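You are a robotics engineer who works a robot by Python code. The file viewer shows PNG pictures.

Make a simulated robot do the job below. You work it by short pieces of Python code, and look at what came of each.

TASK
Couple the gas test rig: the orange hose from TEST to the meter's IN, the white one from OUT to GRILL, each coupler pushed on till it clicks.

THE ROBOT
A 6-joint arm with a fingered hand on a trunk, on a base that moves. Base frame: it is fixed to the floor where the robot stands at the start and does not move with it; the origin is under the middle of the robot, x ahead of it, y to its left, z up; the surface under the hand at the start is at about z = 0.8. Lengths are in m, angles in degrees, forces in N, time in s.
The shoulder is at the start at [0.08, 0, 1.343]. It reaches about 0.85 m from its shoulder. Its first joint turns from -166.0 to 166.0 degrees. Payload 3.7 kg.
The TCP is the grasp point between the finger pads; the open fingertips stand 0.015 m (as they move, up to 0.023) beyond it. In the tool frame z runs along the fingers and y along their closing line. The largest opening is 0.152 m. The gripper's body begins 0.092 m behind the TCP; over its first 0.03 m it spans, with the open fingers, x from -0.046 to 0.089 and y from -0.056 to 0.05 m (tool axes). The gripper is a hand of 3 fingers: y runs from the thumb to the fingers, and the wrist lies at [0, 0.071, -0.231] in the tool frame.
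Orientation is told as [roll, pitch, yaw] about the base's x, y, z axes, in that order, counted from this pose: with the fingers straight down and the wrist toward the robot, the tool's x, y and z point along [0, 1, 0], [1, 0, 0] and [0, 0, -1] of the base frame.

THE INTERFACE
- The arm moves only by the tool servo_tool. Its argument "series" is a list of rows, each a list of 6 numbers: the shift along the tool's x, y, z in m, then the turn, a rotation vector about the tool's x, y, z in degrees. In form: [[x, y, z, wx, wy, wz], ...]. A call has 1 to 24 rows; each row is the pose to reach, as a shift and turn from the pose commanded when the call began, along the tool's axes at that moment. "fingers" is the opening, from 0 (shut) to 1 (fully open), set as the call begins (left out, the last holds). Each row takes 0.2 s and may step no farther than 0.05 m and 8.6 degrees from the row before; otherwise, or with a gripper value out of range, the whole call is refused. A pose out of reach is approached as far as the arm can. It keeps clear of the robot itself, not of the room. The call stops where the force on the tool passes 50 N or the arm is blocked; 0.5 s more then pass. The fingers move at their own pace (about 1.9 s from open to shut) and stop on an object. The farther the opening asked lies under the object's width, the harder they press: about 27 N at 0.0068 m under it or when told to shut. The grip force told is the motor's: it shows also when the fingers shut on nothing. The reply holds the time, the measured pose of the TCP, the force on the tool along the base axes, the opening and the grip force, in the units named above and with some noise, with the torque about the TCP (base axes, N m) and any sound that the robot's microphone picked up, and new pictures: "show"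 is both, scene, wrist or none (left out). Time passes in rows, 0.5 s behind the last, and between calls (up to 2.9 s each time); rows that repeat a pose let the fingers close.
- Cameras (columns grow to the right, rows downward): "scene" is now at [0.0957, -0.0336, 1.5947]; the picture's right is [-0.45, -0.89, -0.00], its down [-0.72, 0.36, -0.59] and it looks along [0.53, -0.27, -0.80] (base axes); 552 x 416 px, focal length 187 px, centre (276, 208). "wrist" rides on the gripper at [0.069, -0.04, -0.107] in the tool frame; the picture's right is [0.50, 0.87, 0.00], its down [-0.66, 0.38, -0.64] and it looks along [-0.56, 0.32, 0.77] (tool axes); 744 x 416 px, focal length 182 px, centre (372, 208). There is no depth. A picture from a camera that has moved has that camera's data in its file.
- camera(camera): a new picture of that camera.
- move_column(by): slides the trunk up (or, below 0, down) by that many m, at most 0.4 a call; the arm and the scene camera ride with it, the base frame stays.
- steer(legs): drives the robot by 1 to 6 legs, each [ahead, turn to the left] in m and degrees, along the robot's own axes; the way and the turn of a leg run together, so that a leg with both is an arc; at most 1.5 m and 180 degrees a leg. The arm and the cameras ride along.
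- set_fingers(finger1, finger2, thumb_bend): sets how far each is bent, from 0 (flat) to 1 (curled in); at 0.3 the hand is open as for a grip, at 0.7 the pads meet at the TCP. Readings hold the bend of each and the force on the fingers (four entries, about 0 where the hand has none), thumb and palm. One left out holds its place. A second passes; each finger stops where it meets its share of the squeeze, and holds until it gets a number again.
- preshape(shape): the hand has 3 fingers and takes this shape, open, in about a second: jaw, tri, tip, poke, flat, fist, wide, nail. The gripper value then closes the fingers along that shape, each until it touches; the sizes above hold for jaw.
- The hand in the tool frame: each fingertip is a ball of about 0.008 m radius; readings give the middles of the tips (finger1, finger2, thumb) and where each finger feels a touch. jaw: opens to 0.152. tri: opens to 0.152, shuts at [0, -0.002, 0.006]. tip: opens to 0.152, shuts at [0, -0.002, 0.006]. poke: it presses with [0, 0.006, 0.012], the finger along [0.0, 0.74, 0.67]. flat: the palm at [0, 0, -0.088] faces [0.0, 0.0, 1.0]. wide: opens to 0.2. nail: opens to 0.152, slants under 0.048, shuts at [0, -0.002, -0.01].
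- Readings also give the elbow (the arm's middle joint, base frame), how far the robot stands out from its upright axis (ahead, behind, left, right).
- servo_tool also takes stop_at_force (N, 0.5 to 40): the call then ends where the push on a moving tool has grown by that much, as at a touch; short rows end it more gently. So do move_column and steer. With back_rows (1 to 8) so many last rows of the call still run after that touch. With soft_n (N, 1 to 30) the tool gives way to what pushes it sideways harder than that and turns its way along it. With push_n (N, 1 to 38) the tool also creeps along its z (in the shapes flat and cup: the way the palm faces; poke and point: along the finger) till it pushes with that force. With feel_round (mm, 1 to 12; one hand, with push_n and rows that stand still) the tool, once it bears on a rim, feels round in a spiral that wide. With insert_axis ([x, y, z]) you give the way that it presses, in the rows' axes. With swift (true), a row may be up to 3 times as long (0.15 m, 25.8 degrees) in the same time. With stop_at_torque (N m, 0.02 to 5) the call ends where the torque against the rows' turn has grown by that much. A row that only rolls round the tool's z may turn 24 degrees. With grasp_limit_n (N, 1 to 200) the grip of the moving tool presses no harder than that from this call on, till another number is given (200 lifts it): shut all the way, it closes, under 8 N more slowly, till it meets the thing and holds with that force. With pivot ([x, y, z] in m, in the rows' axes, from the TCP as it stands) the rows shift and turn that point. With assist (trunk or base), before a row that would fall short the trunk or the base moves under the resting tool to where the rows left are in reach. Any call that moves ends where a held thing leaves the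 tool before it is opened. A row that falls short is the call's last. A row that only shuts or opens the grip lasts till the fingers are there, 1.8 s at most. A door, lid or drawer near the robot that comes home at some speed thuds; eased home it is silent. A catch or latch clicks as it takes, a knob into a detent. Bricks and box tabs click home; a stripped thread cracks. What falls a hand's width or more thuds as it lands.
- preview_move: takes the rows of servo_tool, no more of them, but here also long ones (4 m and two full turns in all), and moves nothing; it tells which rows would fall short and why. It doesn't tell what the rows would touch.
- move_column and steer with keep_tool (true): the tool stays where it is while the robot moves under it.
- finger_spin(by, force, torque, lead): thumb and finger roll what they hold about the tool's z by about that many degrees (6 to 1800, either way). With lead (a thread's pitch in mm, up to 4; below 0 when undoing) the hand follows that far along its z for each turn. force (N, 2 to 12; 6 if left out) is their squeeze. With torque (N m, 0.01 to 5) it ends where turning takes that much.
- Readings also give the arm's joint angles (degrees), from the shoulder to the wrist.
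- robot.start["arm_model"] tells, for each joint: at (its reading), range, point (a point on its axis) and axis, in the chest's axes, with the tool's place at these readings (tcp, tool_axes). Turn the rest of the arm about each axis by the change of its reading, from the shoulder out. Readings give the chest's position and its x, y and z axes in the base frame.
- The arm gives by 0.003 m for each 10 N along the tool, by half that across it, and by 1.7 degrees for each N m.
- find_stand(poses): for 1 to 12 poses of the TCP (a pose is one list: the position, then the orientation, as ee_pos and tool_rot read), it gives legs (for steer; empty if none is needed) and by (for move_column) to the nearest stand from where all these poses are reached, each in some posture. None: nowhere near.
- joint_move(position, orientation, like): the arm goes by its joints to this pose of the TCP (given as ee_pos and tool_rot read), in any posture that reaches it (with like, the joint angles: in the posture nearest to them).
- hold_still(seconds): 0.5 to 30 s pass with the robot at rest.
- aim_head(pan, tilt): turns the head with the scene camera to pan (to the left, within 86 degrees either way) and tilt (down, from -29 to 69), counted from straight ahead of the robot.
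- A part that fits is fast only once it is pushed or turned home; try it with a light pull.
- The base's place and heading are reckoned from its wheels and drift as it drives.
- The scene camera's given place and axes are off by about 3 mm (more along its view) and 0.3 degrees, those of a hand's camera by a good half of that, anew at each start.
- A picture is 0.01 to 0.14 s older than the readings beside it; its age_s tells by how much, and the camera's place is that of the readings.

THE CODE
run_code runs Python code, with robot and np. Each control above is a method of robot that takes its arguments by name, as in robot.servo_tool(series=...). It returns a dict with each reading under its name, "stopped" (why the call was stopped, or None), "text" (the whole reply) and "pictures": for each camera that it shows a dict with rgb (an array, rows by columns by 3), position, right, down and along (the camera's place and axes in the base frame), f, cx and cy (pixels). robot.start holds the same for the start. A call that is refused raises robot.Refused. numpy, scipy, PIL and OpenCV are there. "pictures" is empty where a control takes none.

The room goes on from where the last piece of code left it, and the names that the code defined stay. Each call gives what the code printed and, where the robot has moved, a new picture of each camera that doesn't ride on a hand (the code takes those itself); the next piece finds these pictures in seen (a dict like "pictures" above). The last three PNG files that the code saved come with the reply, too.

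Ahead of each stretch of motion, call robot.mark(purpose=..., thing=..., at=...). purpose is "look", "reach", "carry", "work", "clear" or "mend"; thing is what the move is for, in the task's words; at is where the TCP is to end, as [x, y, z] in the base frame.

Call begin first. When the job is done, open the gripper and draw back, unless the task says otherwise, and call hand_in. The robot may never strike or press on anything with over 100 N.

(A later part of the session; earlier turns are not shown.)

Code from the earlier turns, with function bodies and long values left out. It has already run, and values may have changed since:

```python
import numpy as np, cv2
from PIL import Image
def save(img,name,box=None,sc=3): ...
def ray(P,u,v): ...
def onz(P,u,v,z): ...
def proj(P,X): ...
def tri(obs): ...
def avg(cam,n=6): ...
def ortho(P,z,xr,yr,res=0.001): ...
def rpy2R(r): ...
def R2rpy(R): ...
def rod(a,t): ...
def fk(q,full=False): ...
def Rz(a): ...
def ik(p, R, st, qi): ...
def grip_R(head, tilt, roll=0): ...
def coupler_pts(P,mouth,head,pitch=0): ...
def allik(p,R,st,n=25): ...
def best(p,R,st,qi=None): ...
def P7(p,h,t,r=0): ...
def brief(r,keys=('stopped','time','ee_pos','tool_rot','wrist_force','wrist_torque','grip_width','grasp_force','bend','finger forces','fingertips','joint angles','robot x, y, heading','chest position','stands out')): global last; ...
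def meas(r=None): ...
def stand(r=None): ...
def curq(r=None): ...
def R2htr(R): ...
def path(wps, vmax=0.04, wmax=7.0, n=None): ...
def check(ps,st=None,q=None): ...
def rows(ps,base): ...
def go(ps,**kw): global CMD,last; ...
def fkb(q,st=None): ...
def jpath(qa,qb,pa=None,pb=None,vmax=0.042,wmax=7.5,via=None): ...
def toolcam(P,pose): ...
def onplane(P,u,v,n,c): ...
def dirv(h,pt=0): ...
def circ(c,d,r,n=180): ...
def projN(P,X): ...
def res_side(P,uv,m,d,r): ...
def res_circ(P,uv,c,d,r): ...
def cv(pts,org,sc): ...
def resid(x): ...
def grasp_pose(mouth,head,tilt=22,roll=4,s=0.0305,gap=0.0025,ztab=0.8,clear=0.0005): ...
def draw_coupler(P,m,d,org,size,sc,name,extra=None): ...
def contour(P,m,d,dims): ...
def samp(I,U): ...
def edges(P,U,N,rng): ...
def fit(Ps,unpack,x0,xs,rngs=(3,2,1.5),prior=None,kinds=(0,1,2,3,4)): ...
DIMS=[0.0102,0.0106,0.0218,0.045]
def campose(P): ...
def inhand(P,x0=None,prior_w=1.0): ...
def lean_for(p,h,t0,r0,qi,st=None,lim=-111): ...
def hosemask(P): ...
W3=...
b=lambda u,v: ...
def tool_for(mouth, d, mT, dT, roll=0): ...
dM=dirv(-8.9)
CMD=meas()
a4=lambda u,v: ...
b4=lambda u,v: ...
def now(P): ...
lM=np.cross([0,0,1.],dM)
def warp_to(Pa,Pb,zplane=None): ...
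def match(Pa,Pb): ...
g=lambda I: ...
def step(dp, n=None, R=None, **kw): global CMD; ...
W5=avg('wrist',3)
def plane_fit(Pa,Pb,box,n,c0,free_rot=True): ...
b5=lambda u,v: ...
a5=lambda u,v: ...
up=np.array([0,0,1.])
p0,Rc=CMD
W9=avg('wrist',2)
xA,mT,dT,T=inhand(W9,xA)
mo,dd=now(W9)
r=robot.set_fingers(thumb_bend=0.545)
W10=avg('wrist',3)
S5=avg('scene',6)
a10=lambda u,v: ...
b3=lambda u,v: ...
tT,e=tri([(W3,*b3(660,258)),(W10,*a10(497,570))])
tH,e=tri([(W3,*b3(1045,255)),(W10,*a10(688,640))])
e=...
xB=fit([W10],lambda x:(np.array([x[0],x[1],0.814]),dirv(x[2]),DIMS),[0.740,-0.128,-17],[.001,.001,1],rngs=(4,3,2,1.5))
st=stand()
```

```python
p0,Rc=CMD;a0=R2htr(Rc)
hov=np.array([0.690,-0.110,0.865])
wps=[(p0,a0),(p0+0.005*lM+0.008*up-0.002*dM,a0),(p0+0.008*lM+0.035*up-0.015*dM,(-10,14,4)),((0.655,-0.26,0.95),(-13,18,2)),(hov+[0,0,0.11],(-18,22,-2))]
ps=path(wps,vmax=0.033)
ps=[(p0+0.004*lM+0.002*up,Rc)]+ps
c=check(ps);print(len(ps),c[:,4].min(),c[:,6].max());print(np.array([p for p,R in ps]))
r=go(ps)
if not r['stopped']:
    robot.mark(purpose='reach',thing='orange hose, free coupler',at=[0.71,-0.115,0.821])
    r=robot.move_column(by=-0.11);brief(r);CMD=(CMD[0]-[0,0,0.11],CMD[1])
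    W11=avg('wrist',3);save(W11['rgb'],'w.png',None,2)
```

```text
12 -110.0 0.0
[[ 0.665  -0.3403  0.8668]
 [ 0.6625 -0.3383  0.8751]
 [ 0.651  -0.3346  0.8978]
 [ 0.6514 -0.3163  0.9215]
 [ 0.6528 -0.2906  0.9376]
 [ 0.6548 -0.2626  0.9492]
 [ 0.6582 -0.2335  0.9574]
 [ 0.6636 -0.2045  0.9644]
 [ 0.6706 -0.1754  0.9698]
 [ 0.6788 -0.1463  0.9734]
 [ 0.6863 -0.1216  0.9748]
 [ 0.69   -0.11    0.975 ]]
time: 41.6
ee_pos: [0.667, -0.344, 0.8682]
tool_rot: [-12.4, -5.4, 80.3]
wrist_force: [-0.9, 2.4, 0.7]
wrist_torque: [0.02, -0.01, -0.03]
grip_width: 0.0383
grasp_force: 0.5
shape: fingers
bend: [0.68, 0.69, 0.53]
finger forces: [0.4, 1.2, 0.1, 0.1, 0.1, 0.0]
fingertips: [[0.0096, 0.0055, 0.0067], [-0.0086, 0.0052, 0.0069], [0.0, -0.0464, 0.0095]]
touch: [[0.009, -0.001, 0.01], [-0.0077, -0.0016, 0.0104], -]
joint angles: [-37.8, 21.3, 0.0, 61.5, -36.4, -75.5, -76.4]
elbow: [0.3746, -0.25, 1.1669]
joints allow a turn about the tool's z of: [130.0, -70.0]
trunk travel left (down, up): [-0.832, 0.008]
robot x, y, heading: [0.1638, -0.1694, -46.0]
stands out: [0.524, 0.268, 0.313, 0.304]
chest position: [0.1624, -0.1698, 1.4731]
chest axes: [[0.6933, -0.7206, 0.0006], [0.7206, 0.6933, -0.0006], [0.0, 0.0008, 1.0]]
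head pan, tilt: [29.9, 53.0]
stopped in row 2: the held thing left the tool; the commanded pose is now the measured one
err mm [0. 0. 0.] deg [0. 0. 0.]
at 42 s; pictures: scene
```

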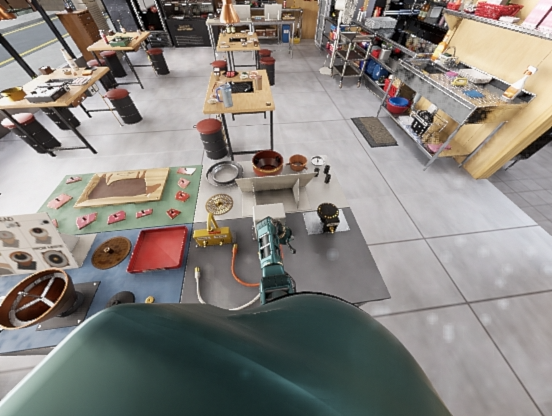

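```python
robot.mark(purpose='clear',thing='orange hose coupler on the meter IN',at=[0.69,-0.11,0.975])
p0,Rc=CMD;a0=R2htr(Rc)
wps=[(p0,a0),(p0+0.006*lM+0.008*up-0.004*dM,a0),(p0+0.010*lM+0.035*up-0.018*dM,(-10,14,4)),((0.655,-0.26,0.95),(-13,18,2)),(hov+[0,0,0.11],(-18,22,-2))]
ps=[(p0+0.004*lM+0.002*up-0.001*dM,Rc)]+path(wps,vmax=0.033)
r=go(ps)
if not r['stopped']:
    robot.mark(purpose='reach',thing='orange hose, free coupler',at=[0.71,-0.115,0.821])
    r=robot.move_column(by=-0.11);brief(r);CMD=(CMD[0]-[0,0,0.11],CMD[1])
    W11=avg('wrist',3);save(W11['rgb'],'w.png',None,2)
```

```text
time: 42.5
ee_pos: [0.6676, -0.3432, 0.8696]
tool_rot: [-12.4, -5.4, 80.2]
wrist_force: [0.9, 0.9, 1.7]
wrist_torque: [0.01, 0.02, -0.01]
grip_width: 0.0312
grasp_force: 0.4
shape: fingers
bend: [0.7, 0.69, 0.54]
finger forces: [1.0, 0.1, 0.0, 0.1, 0.0, 0.0]
fingertips: [[0.0067, 0.0041, 0.0047], [-0.0089, 0.0051, 0.0059], [0.0004, -0.0423, 0.0072]]
touch: [[0.0072, -0.0029, 0.0087], -, -]
joint angles: [-37.9, 21.5, 0.0, 61.3, -36.4, -75.6, -76.2]
elbow: [0.3728, -0.2513, 1.1655]
joints allow a turn about the tool's z of: [270.0, -70.0]
trunk travel left (down, up): [-0.832, 0.008]
robot x, y, heading: [0.1637, -0.1694, -46.0]
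stands out: [0.524, 0.268, 0.314, 0.304]
chest position: [0.1624, -0.1705, 1.4731]
chest axes: [[0.6933, -0.7206, 0.0002], [0.7206, 0.6933, -0.0002], [0.0, 0.0003, 1.0]]
head pan, tilt: [29.9, 53.0]
stopped in row 2: the held thing left the tool; the commanded pose is now the measured one
err mm [0. 0. 0.] deg [0. 0. 0.]
at 42 s; pictures: scene
```

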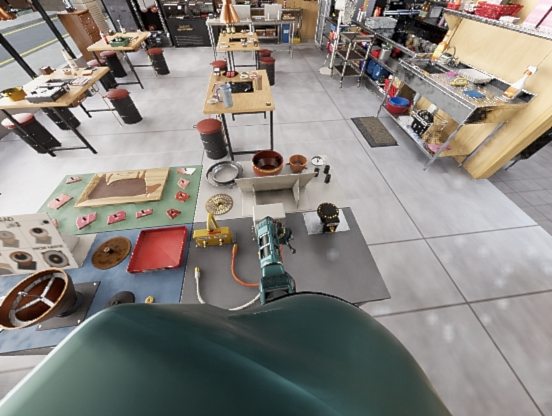

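```python
r=robot.set_fingers(finger1=0.672,finger2=0.672,thumb_bend=0.535);last=r;print(r['bend'],r['fingertips'],r['finger forces'])
p0,Rc=CMD;a0=R2htr(Rc)
wps=[(p0,a0),(p0+0.003*lM+0.008*up-0.004*dM,a0),(p0+0.008*lM+0.035*up-0.018*dM,(-10,14,4)),((0.655,-0.26,0.95),(-13,18,2)),(hov+[0,0,0.11],(-18,22,-2))]
ps=path(wps,vmax=0.033)
r=go(ps)
if not r['stopped']:
    robot.mark(purpose='reach',thing='orange hose, free coupler',at=[0.71,-0.115,0.821])
    r=robot.move_column(by=-0.11);brief(r);CMD=(CMD[0]-[0,0,0.11],CMD[1])
    W11=avg('wrist',3);save(W11['rgb'],'w.png',None,2)
```

```text
[0.67, 0.67, 0.53] [[0.0121, 0.0072, 0.0057], [-0.0119, 0.0069, 0.0055], [-0.0012, -0.0404, 0.0064]] [0.0, 0.1, 0.0, 0.0, 0.0, 0.1]
time: 46.1
ee_pos: [0.6897, -0.1079, 0.9733]
tool_rot: [-21.8, 2.1, 72.1]
wrist_force: [-0.4, -0.3, 0.5]
wrist_torque: [0.0, 0.01, 0.0]
grip_width: 0.0344
grasp_force: 0.1
shape: fingers
bend: [0.67, 0.67, 0.53]
finger forces: [0.0, 0.1, 0.1, 0.1, 0.1, 0.1]
fingertips: [[0.0121, 0.0072, 0.0057], [-0.0119, 0.0069, 0.0055], [-0.0012, -0.0404, 0.0064]]
joint angles: [-74.0, 30.9, 0.0, 64.3, -45.5, -109.9, -47.0]
elbow: [0.4001, -0.1309, 1.1968]
joints allow a turn about the tool's z of: [10.0, -120.0]
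trunk travel left (down, up): [-0.832, 0.008]
robot x, y, heading: [0.1637, -0.1694, -46.0]
stands out: [0.356, 0.268, 0.507, 0.304]
chest position: [0.1638, -0.1692, 1.4719]
chest axes: [[0.6934, -0.7206, 0.0], [0.7206, 0.6934, -0.0001], [0.0001, 0.0001, 1.0]]
head pan, tilt: [29.9, 53.0]
err mm [-0.3  2.1 -1.7] deg [-0.0335  0.221   0.0928]
time: 48.0
ee_pos: [0.6919, -0.1095, 0.8647]
tool_rot: [-21.9, 2.1, 72.3]
wrist_force: [-0.5, 1.0, 0.9]
wrist_torque: [0.0, 0.0, -0.01]
grip_width: 0.0344
grasp_force: 0.0
shape: fingers
bend: [0.67, 0.67, 0.53]
finger forces: [0.0, 0.1, 0.0, 0.0, 0.0, 0.0]
fingertips: [[0.0121, 0.0072, 0.0057], [-0.0119, 0.0069, 0.0055], [-0.0012, -0.0404, 0.0064]]
joint angles: [-73.9, 30.9, 0.0, 64.3, -45.4, -109.9, -47.2]
elbow: [0.3994, -0.1309, 1.0879]
trunk travel left (down, up): [-0.722, 0.118]
robot x, y, heading: [0.1637, -0.1694, -46.0]
stands out: [0.356, 0.268, 0.507, 0.304]
chest position: [0.1621, -0.1704, 1.3606]
chest axes: [[0.6934, -0.7206, 0.0001], [0.7206, 0.6934, 0.0], [0.0, 0.0001, 1.0]]
head pan, tilt: [29.9, 53.0]
at 48 s; pictures: scene, w.png
```

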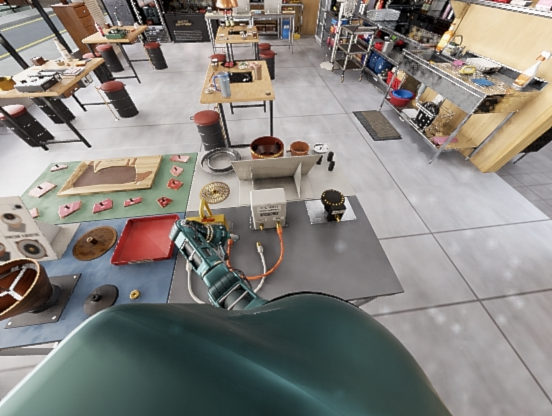

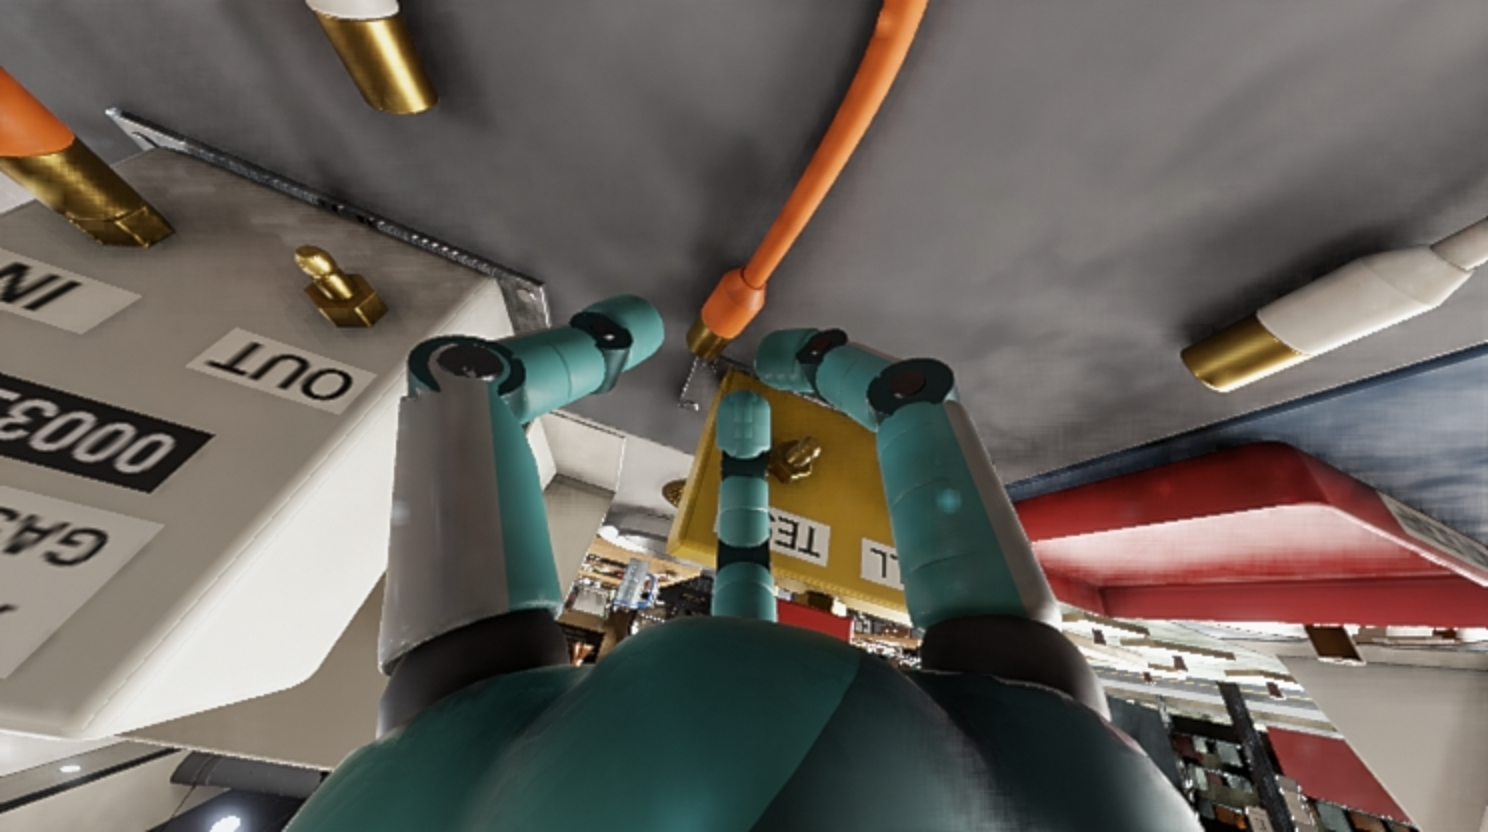

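```python
def init_table(P,um,un,z=0.8115):
    m=onz(P,*um,z);n=onz(P,*un,z);return [m[0],m[1],np.degrees(np.arctan2(m[1]-n[1],m[0]-n[0]))]
x0=init_table(W11,(353,170),(377.5,139));print(x0)
xB=fit([W11],lambda x:(np.array([x[0],x[1],0.8115]),dirv(x[2]),DIMS),x0,[.001,.001,1],rngs=(2.5,2,1.5))
xB4=fit([W11],lambda x:(np.array([x[0],x[1],x[3]]),dirv(x[2]),DIMS),list(xB)+[0.8115],[.001,.001,1,.001],rngs=(1.5,1.5))
draw_coupler(W11,np.array([xB[0],xB[1],0.8115]),dirv(xB[2]),(320,120),(130,180),6,'a.png')
save(W11['rgb'],'b.png',(375,205,425,255),18)
save(W11['rgb'],'c.png',(130,110,210,180),12)
```

```text
[np.float64(0.7297785319341007), np.float64(-0.13495111587552347), np.float64(-20.044814311552358)]
fit [  0.7328  -0.1359 -19.352 ] n 65 med 0.11
fit [  0.7338  -0.1361 -19.4599   0.8105] n 65 med 0.12
at 48 s; pictures: a.png, b.png, c.png
```

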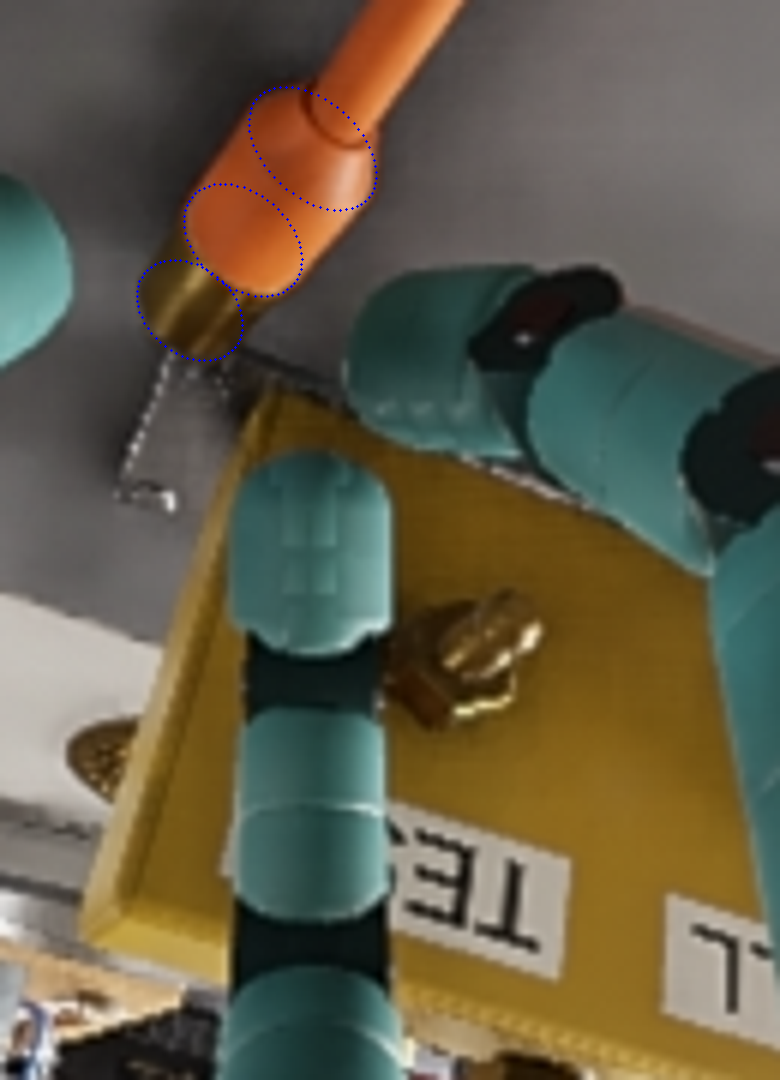

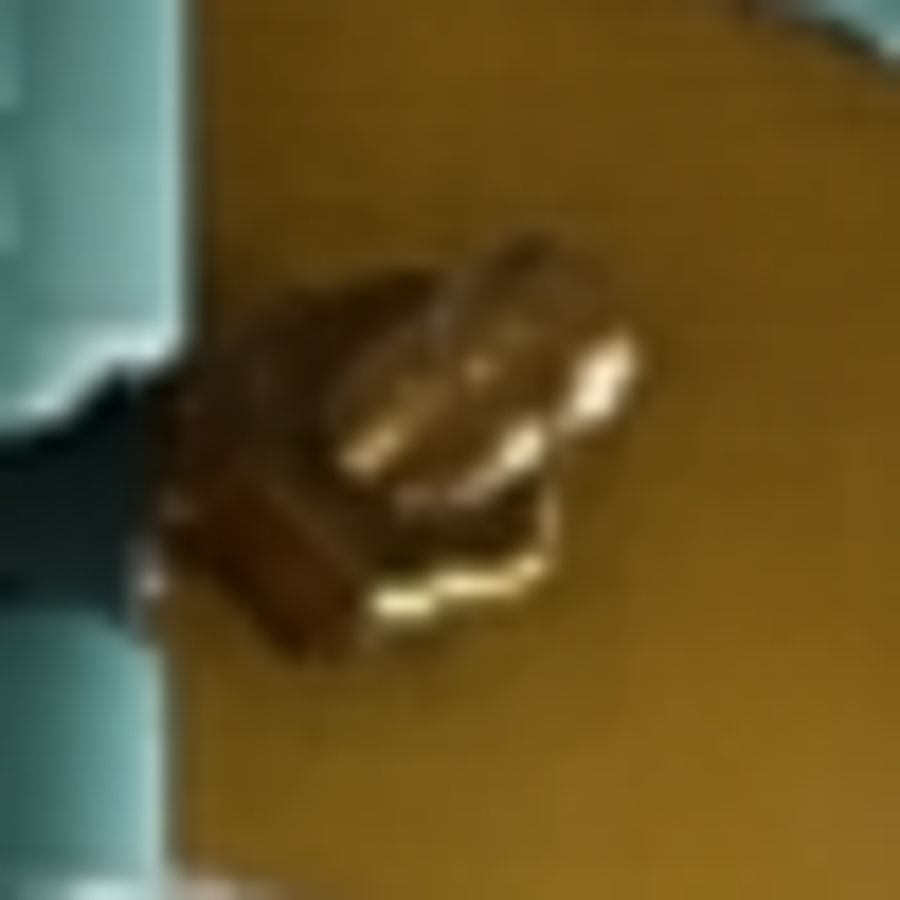

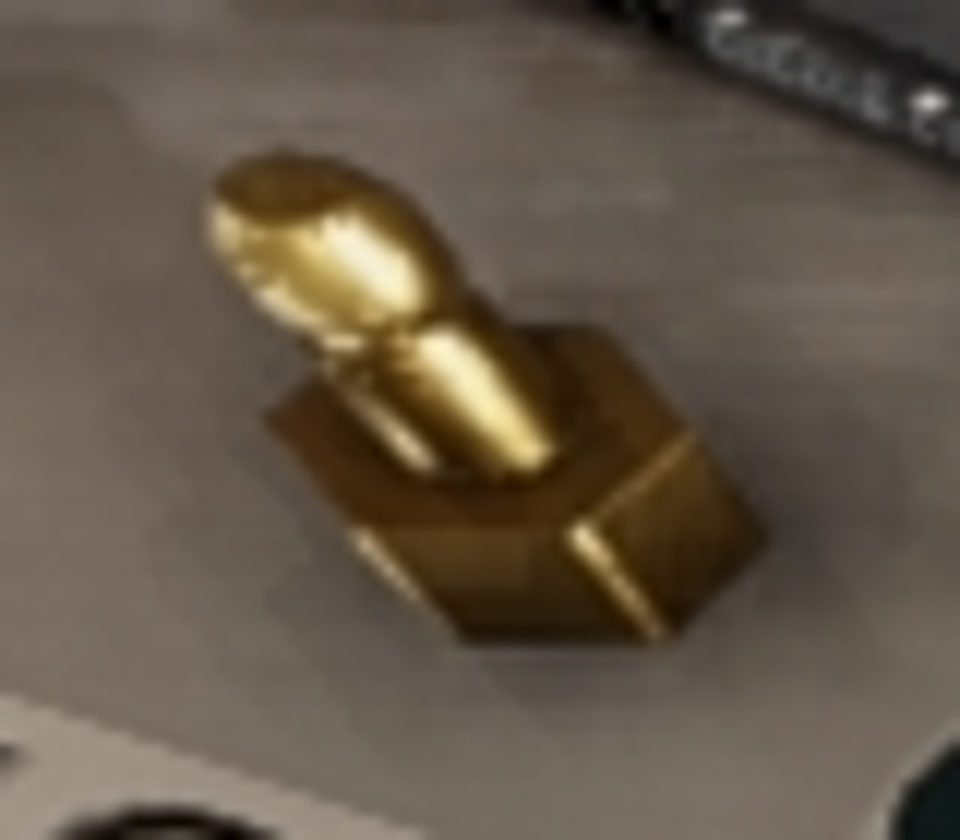

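```python
b11=lambda u,v:(375+u/18,205+v/18);c11=lambda u,v:(130+u/12,110+v/12)
for ob in ([(W3,*b3(660,258)),(W11,*b11(550,288))],[(W10,*a10(497,570)),(W11,*b11(550,288))]): print('TEST',tri(ob))
for ob in ([(W5,*a5(505,495)),(W11,*c11(282,187))],[(W3,*b(998,243)),(W11,*c11(282,187))]): print('OUT',tri(ob))
mB=np.array([0.7333,-0.136,0.811]);hB=-19.4
pg,Rg=grasp_pose(mB,hB,tilt=22,roll=0,s=0.0315,gap=0.002,ztab=0.8015,clear=0.0018)
print(pg)
off=meas()[0]-CMD[0];print(off)
a0=R2htr(CMD[1]);tg=pg-off*[1,1,0]*0.5
ps=path([(CMD[0],a0),(tg+[-0.002,0,0.024],(hB,22,0)),(tg+[0,0,0.005],(hB,22,0))],vmax=0.018)
r=go(ps)
p,R=meas();e=pg+[0,0,0.005]-p;print('to go',e)
e[2]=0
r=go([(CMD[0]+e*k-[0,0,dz],Rg) for k,dz in ((0.6,0.002),(1,0.0037),(1,0.005))],stop_at_force=2.5)
print('grasp err',meas()[0]-pg)
W12=avg('wrist',3);draw_coupler(W12,mB,dirv(hB),(280,105),(180,170),6,'a.png')
```

```text
TEST (array([ 0.7132, -0.0758,  0.8633]), [array([-0.1, -0.2]), array([0.1, 0.4])])
TEST (array([ 0.7286, -0.0717,  0.8549]), [array([-0. , -0.5]), array([-0.2,  0.8])])
OUT (array([ 0.6957, -0.2792,  0.8543]), [array([-0. ,  0.2]), array([ 0. , -0.1])])
OUT (array([ 0.693 , -0.2762,  0.8552]), [array([0.3, 0.7]), array([-0.1, -1.4])])
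[ 0.7062 -0.1121  0.8211]
[ 0.0019  0.0005 -0.0003]
time: 49.3
ee_pos: [0.7052, -0.1113, 0.8235]
tool_rot: [-22.1, 0.1, 70.5]
wrist_force: [-0.4, 1.4, -0.9]
wrist_torque: [0.0, 0.02, 0.0]
grip_width: 0.0344
grasp_force: 0.1
shape: fingers
bend: [0.67, 0.67, 0.53]
finger forces: [0.0, 0.0, 0.0, 0.1, 0.0, 0.0]
fingertips: [[0.0121, 0.0072, 0.0057], [-0.0119, 0.0069, 0.0055], [-0.0012, -0.0404, 0.0064]]
joint angles: [-72.4, 34.4, 0.0, 49.7, -41.9, -100.8, -37.9]
elbow: [0.4159, -0.1302, 1.1003]
joints allow a turn about the tool's z of: [220.0, -120.0]
trunk travel left (down, up): [-0.722, 0.118]
robot x, y, heading: [0.1637, -0.1694, -46.0]
stands out: [0.367, 0.268, 0.51, 0.304]
chest position: [0.1624, -0.1704, 1.3606]
chest axes: [[0.6934, -0.7206, -0.0001], [0.7206, 0.6934, -0.0002], [0.0002, 0.0, 1.0]]
head pan, tilt: [29.9, 53.0]
err mm [-0.048   1.0402 -2.6177] deg [-0.1276 -0.061  -0.0999]
to go [ 0.001  -0.0008  0.0026]
time: 50.3
ee_pos: [0.706, -0.1121, 0.8179]
tool_rot: [-22.1, 0.1, 70.5]
wrist_force: [0.1, 1.1, 0.8]
wrist_torque: [0.0, -0.02, -0.02]
grip_width: 0.034
grasp_force: 0.8
shape: fingers
bend: [0.67, 0.67, 0.53]
finger forces: [1.1, 0.0, 0.0, 0.0, 0.0, 0.1]
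fingertips: [[0.0121, 0.0072, 0.0057], [-0.0119, 0.0069, 0.0055], [-0.0012, -0.0404, 0.0064]]
touch: [[0.0133, 0.0021, 0.0154], -, -]
joint angles: [-72.2, 34.9, 0.0, 47.5, -41.7, -99.4, -36.9]
elbow: [0.4179, -0.1309, 1.1008]
joints allow a turn about the tool's z of: [220.0, -120.0]
trunk travel left (down, up): [-0.722, 0.118]
robot x, y, heading: [0.1637, -0.1694, -46.0]
stands out: [0.368, 0.268, 0.509, 0.304]
chest position: [0.1622, -0.1703, 1.3606]
chest axes: [[0.6934, -0.7206, 0.0001], [0.7206, 0.6934, -0.0001], [0.0, 0.0002, 1.0]]
head pan, tilt: [29.9, 53.0]
err mm [-0.2461  1.0305 -3.2177] deg [-0.1276 -0.061  -0.0999]
grasp err [-0.0002 -0.     -0.0032]
at 50 s; pictures: scene, a.png
```

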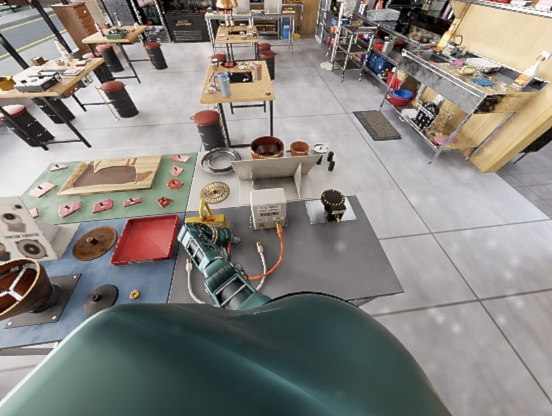

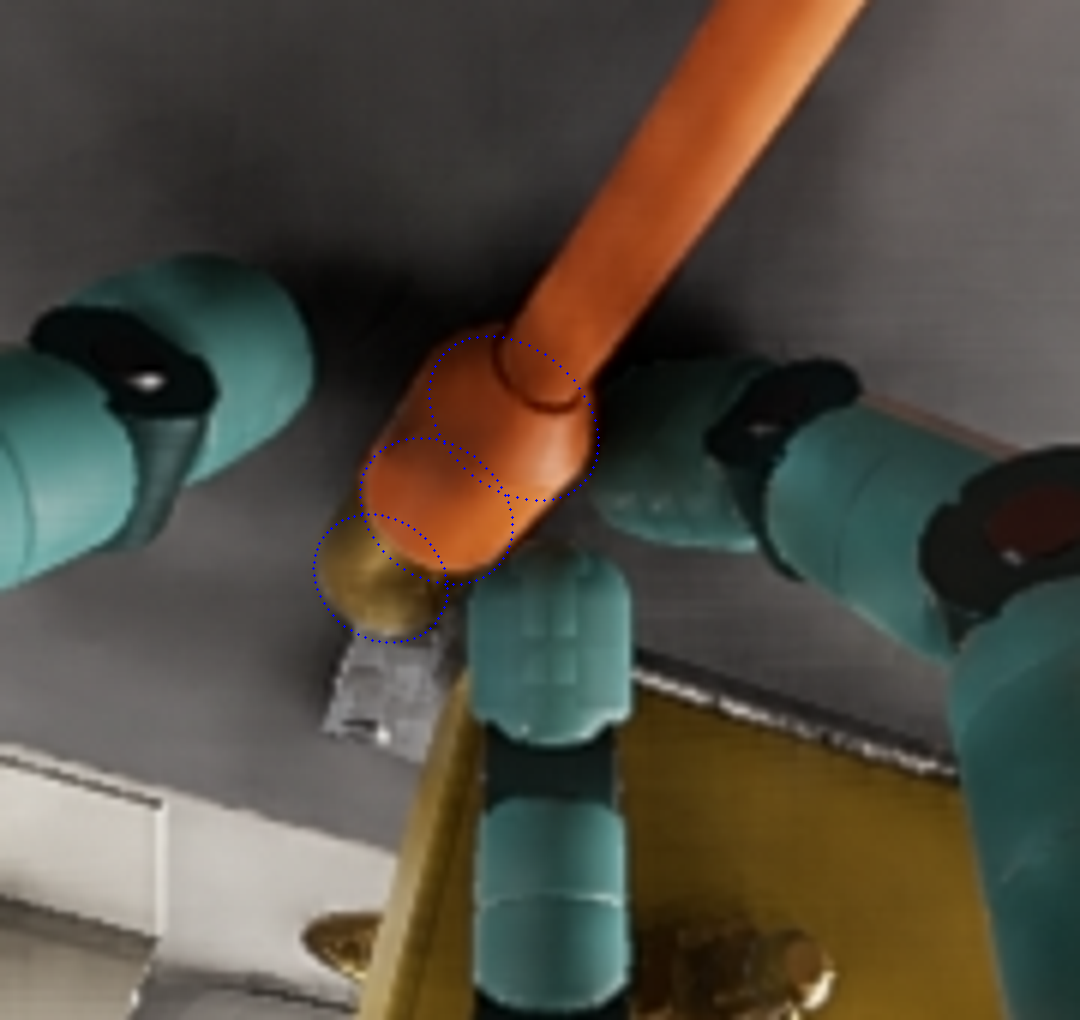

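```python
r=robot.set_fingers(thumb_bend=0.7);brief(r)
W13=avg('wrist',3)
xH,mT,dT,T=inhand(W13,[-0.027,-0.0095,0.021,22,0]);print('grip point',mT+dT*(-mT[0]/dT[0]), 's',mT[0]/dT[0])
draw_coupler(T,mT,dT,(295,140),(110,145),8,'a.png')
```

```text
time: 51.5
ee_pos: [0.7069, -0.1132, 0.8203]
tool_rot: [-22.3, 0.2, 70.5]
wrist_force: [-0.4, -0.8, 4.2]
mean force: [-0.2, -0.49, 2.7]
wrist_torque: [-0.01, -0.06, 0.05]
grip_width: 0.0195
grasp_force: 15.3
shape: fingers
bend: [0.65, 0.65, 0.68]
finger forces: [9.7, 7.6, 0.0, 0.0, 13.9, 0.0]
fingertips: [[0.0142, 0.008, 0.0071], [-0.0148, 0.0079, 0.0069], [0.0001, -0.0221, 0.0106]]
touch: [[0.0132, 0.0031, 0.0099], [-0.0147, 0.0028, 0.0149], [0.0003, -0.0165, 0.0103]]
joint angles: [-72.2, 34.9, 0.0, 47.7, -41.9, -99.6, -37.0]
elbow: [0.4204, -0.1299, 1.1029]
trunk travel left (down, up): [-0.722, 0.118]
robot x, y, heading: [0.1638, -0.1694, -46.0]
stands out: [0.364, 0.268, 0.509, 0.304]
chest position: [0.1617, -0.1707, 1.3606]
chest axes: [[0.6932, -0.7207, 0.0002], [0.7207, 0.6932, 0.0004], [-0.0004, -0.0002, 1.0]]
head pan, tilt: [29.9, 53.0]
fit [-0.0285 -0.0082  0.0232 23.4266  0.1819] n 43 med 0.19
grip point [ 0.     -0.0083  0.0109] s 0.03104282366081931
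at 51 s; pictures: scene, a.png
```

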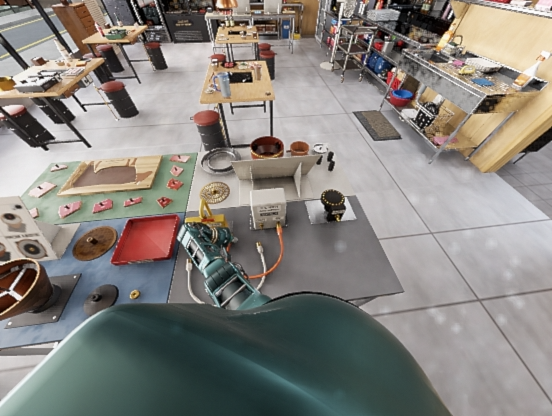

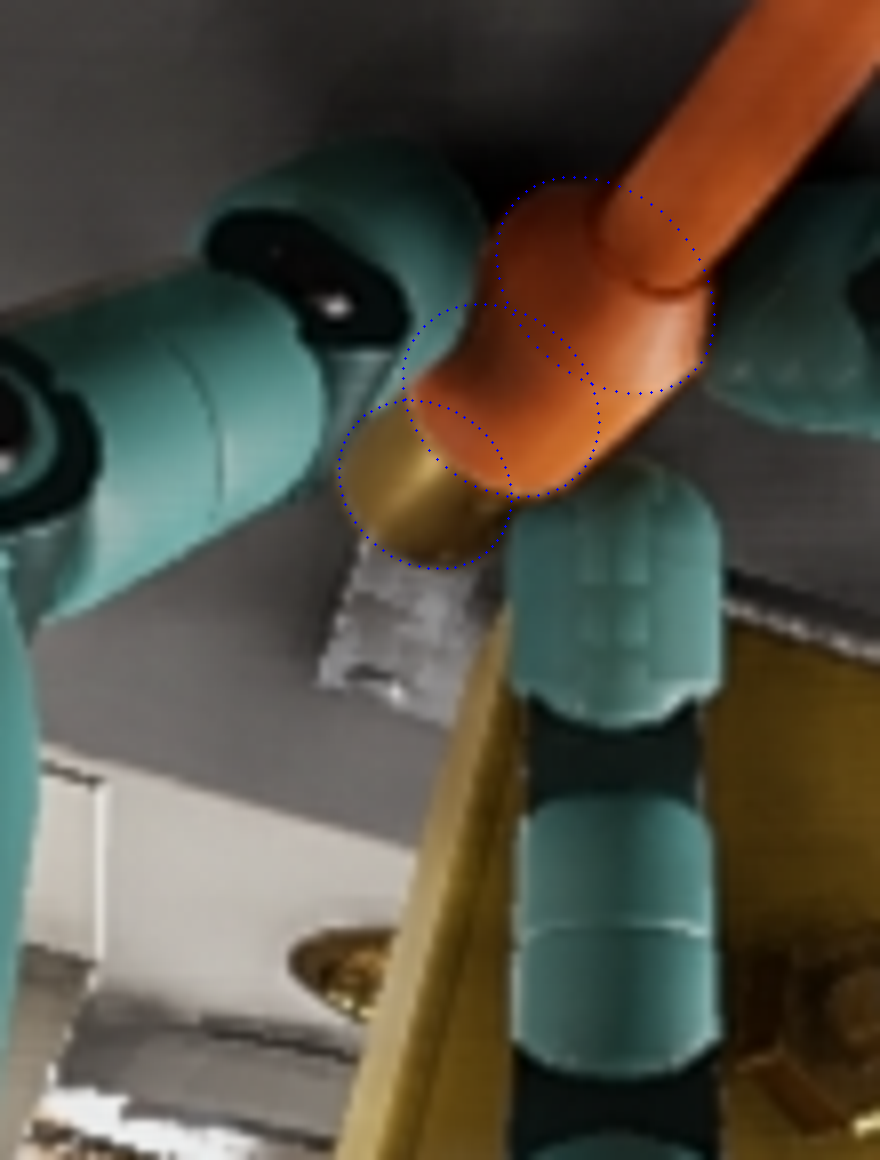

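```python
r=robot.set_fingers(finger1=0.70,finger2=0.70,thumb_bend=0.72);brief(r)
W13=avg('wrist',3)
xH,mT,dT,T=inhand(W13,xH);print('grip point',mT+dT*(-mT[0]/dT[0]), 's',mT[0]/dT[0])
draw_coupler(T,mT,dT,(295,140),(110,145),8,'a.png')
```

```text
time: 52.4
ee_pos: [0.7065, -0.1133, 0.8224]
tool_rot: [-22.3, 0.0, 70.5]
wrist_force: [-1.6, -2.1, 9.4]
mean force: [-0.99, -1.46, 7.04]
wrist_torque: [0.03, 0.09, 0.0]
grip_width: 0.018
grasp_force: 30.9
shape: fingers
bend: [0.65, 0.64, 0.67]
finger forces: [25.8, 10.2, 0.0, 0.0, 25.6, 0.1]
fingertips: [[0.0151, 0.008, 0.009], [-0.0142, 0.0077, 0.009], [-0.0001, -0.0208, 0.0098]]
touch: [[0.0142, 0.0034, 0.0122], [-0.0129, 0.0033, 0.0108], [-0.0003, -0.0163, 0.0105]]
joint angles: [-72.2, 34.8, 0.0, 48.4, -41.9, -99.9, -37.4]
elbow: [0.4211, -0.1271, 1.1017]
trunk travel left (down, up): [-0.722, 0.118]
robot x, y, heading: [0.1637, -0.1694, -46.0]
stands out: [0.363, 0.268, 0.509, 0.304]
chest position: [0.1619, -0.169, 1.3621]
chest axes: [[0.6933, -0.7206, 0.0006], [0.7206, 0.6933, 0.0011], [-0.0012, -0.0003, 1.0]]
head pan, tilt: [29.9, 53.0]
fit [-0.0281 -0.0088  0.0236 24.4643 -2.4381] n 39 med 0.3
grip point [ 0.     -0.0076  0.0109] s 0.030873627927870673
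at 52 s; pictures: scene, a.png
```

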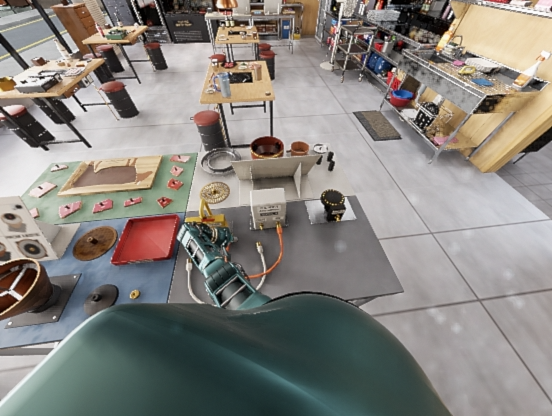

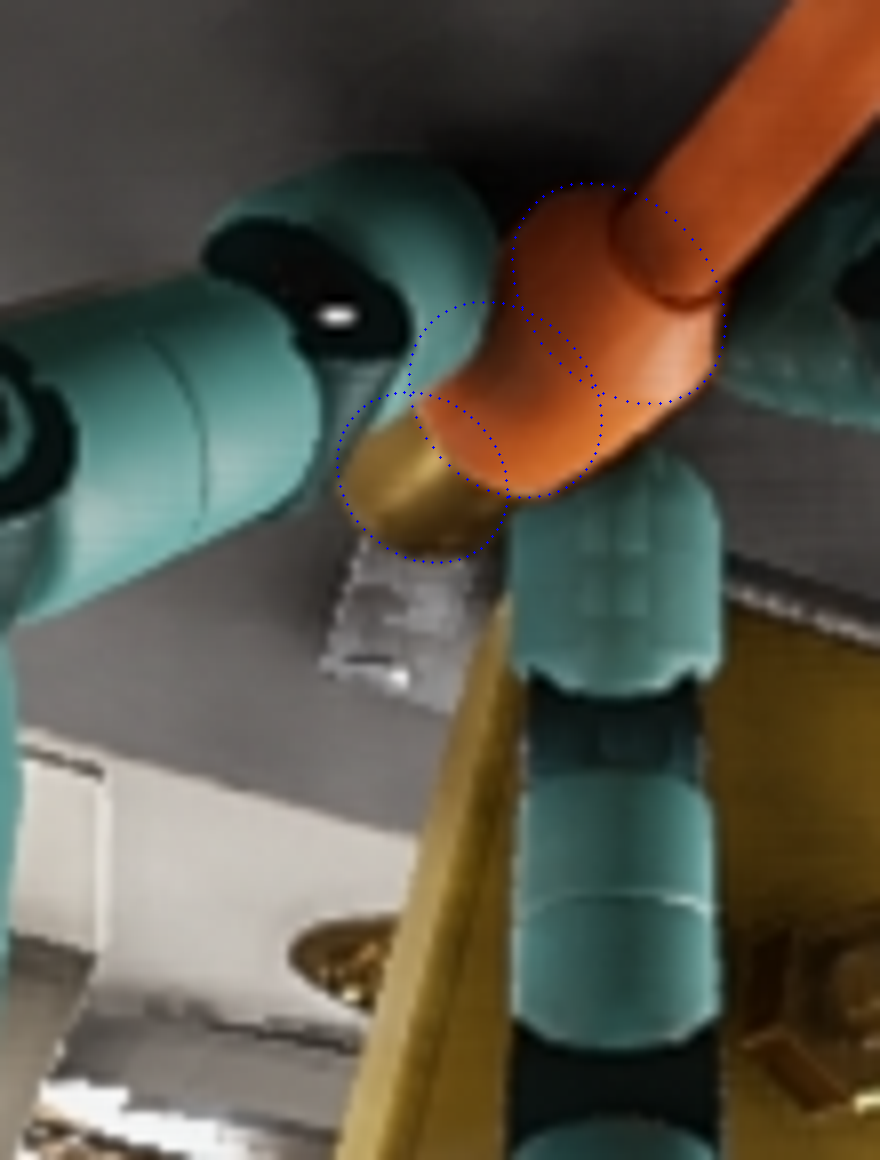

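```python
tipT=np.array([0.7286,-0.070,0.852])
pp,Rp=tool_for(tipT-0.021*dM,dM,mT,dT,4);a1=R2htr(Rp);print(pp,a1)
p0,Rc=CMD;a0=R2htr(Rc)
wps=[(p0,a0),(p0+[-0.006,0.001,0.016],a0),(p0+[-0.028,0.014,0.04],(a0+a1)/2),(pp+[-0.003,-0.015,-0.002],a1),(pp,a1)]
ps=path(wps,vmax=0.02)
c=check(ps);print(len(ps),c[:,4].min(),c[:,6].max());print(np.array([p for p,R in ps]))
robot.mark(purpose='carry',thing='orange hose coupler to TEST',at=pp.round(4).tolist())
r=go(ps)
W14=avg('wrist',4)
xH,mT,dT,T=inhand(W14,xH);print('grip point',mT+dT*(-mT[0]/dT[0]), 's',mT[0]/dT[0])
draw_coupler(T,mT,dT,(295,140),(130,155),7,'a.png')
save(W14['rgb'],'b.png',(305,195,365,255),16)
save(W13['rgb'],'c.png',(375,240,435,310),14)
```

```text
[ 0.6737 -0.0546  0.8624] [-6.6755 24.639   3.9966]
7 -107.0 0.0
[[ 0.7042 -0.1129  0.8281]
 [ 0.6974 -0.1113  0.8418]
 [ 0.6865 -0.1062  0.8552]
 [ 0.6758 -0.0942  0.861 ]
 [ 0.6712 -0.0767  0.8605]
 [ 0.6716 -0.0615  0.8611]
 [ 0.6737 -0.0546  0.8624]]
time: 54.2
ee_pos: [0.6734, -0.0539, 0.8602]
tool_rot: [-24.7, -3.8, 83.5]
wrist_force: [-0.1, -0.5, -0.9]
wrist_torque: [-0.03, -0.05, 0.04]
grip_width: 0.0187
grasp_force: 22.5
shape: fingers
bend: [0.63, 0.64, 0.67]
finger forces: [9.1, 13.6, 0.1, 0.0, 22.3, 0.0]
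fingertips: [[0.0167, 0.0098, 0.0102], [-0.0145, 0.0092, 0.0093], [-0.0005, -0.0192, 0.0092]]
touch: [[0.0146, 0.004, 0.009], [-0.0134, 0.0039, 0.0124], [0.0002, -0.0138, 0.01]]
joint angles: [-79.4, 24.5, 0.0, 75.1, -43.2, -104.8, -49.9]
elbow: [0.3646, -0.1309, 1.0684]
joints allow a turn about the tool's z of: [30.0, -110.0]
trunk travel left (down, up): [-0.722, 0.118]
robot x, y, heading: [0.1637, -0.1694, -46.0]
stands out: [0.307, 0.268, 0.491, 0.304]
chest position: [0.1645, -0.1697, 1.3619]
chest axes: [[0.6933, -0.7206, -0.0001], [0.7206, 0.6933, -0.0005], [0.0004, 0.0003, 1.0]]
head pan, tilt: [29.9, 53.0]
err mm [-0.2548  0.7285 -2.1696] deg [-0.2023 -0.0379  0.1713]
fit [-0.023  -0.0114  0.0206 28.6743 -7.8586] n 33 med 0.23
grip point [ 0.     -0.0082  0.008 ] s 0.02644124465239845
at 54 s; pictures: scene, a.png, b.png, c.png
```

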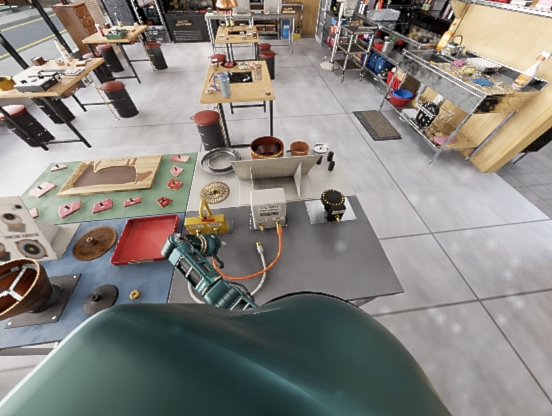

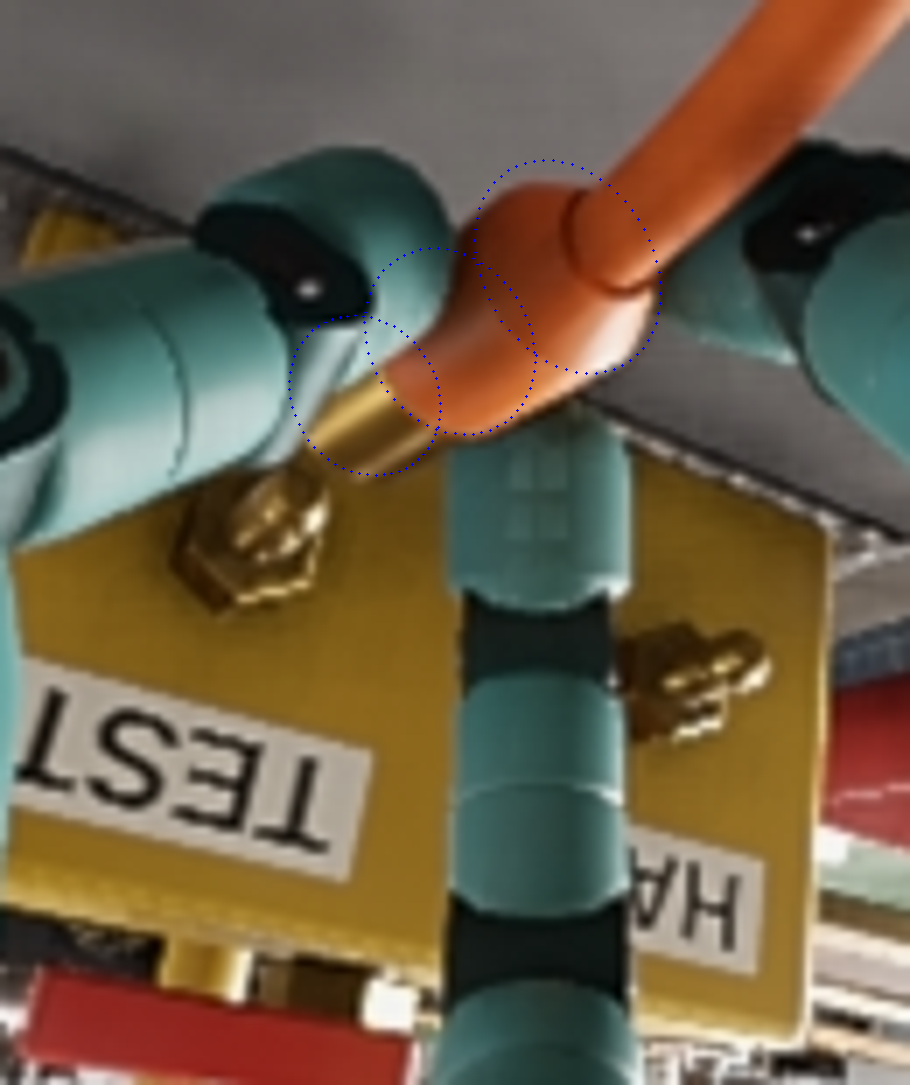

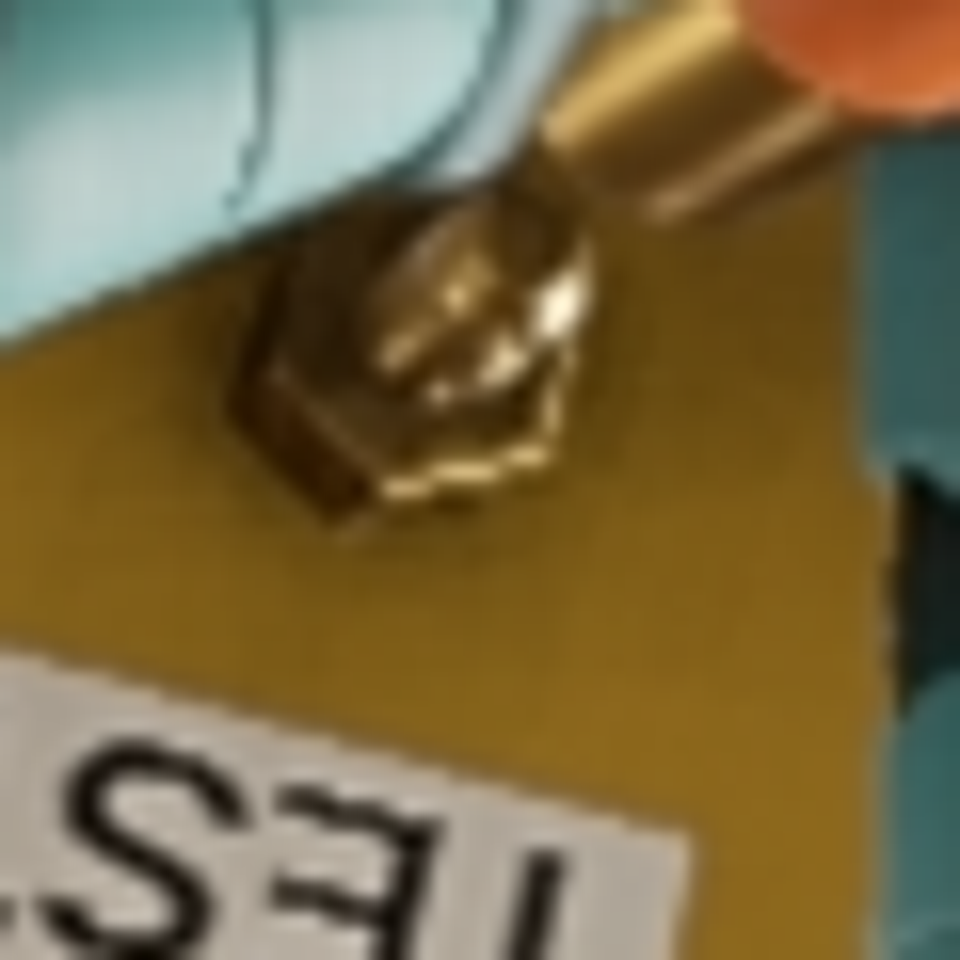

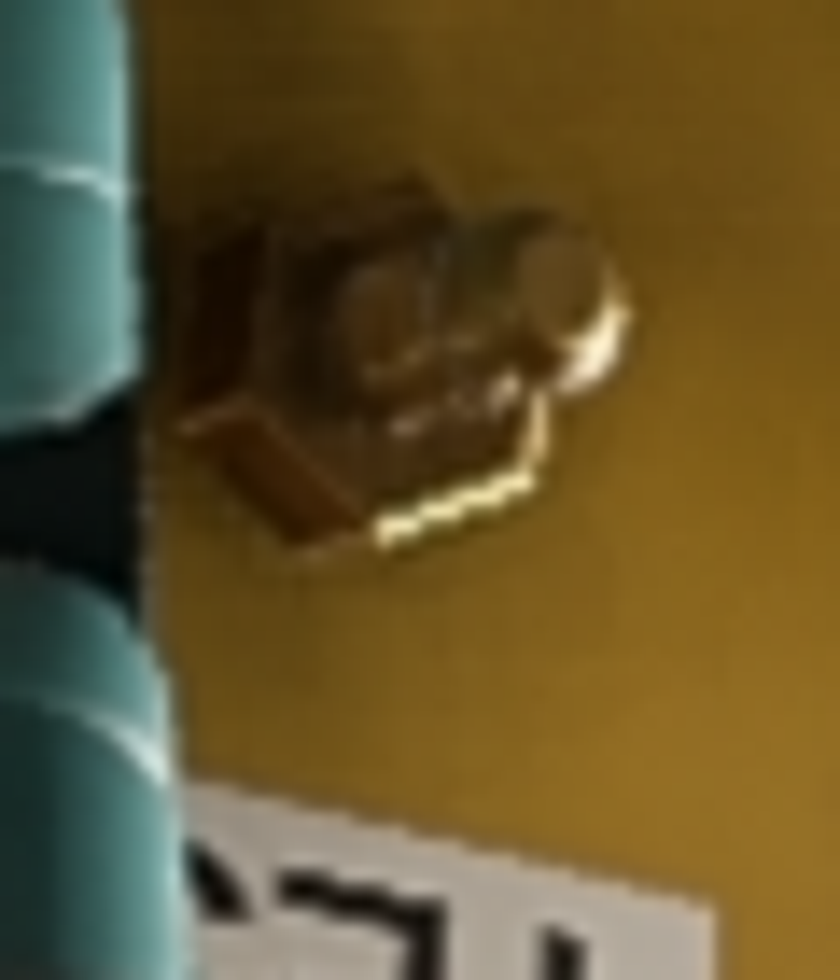

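```python
save(W14['rgb'],'a.png',(330,150,410,220),14)
save(W9['rgb'],'b.png',(330,145,410,225),12)
```

```text
at 54 s; pictures: a.png, b.png
```

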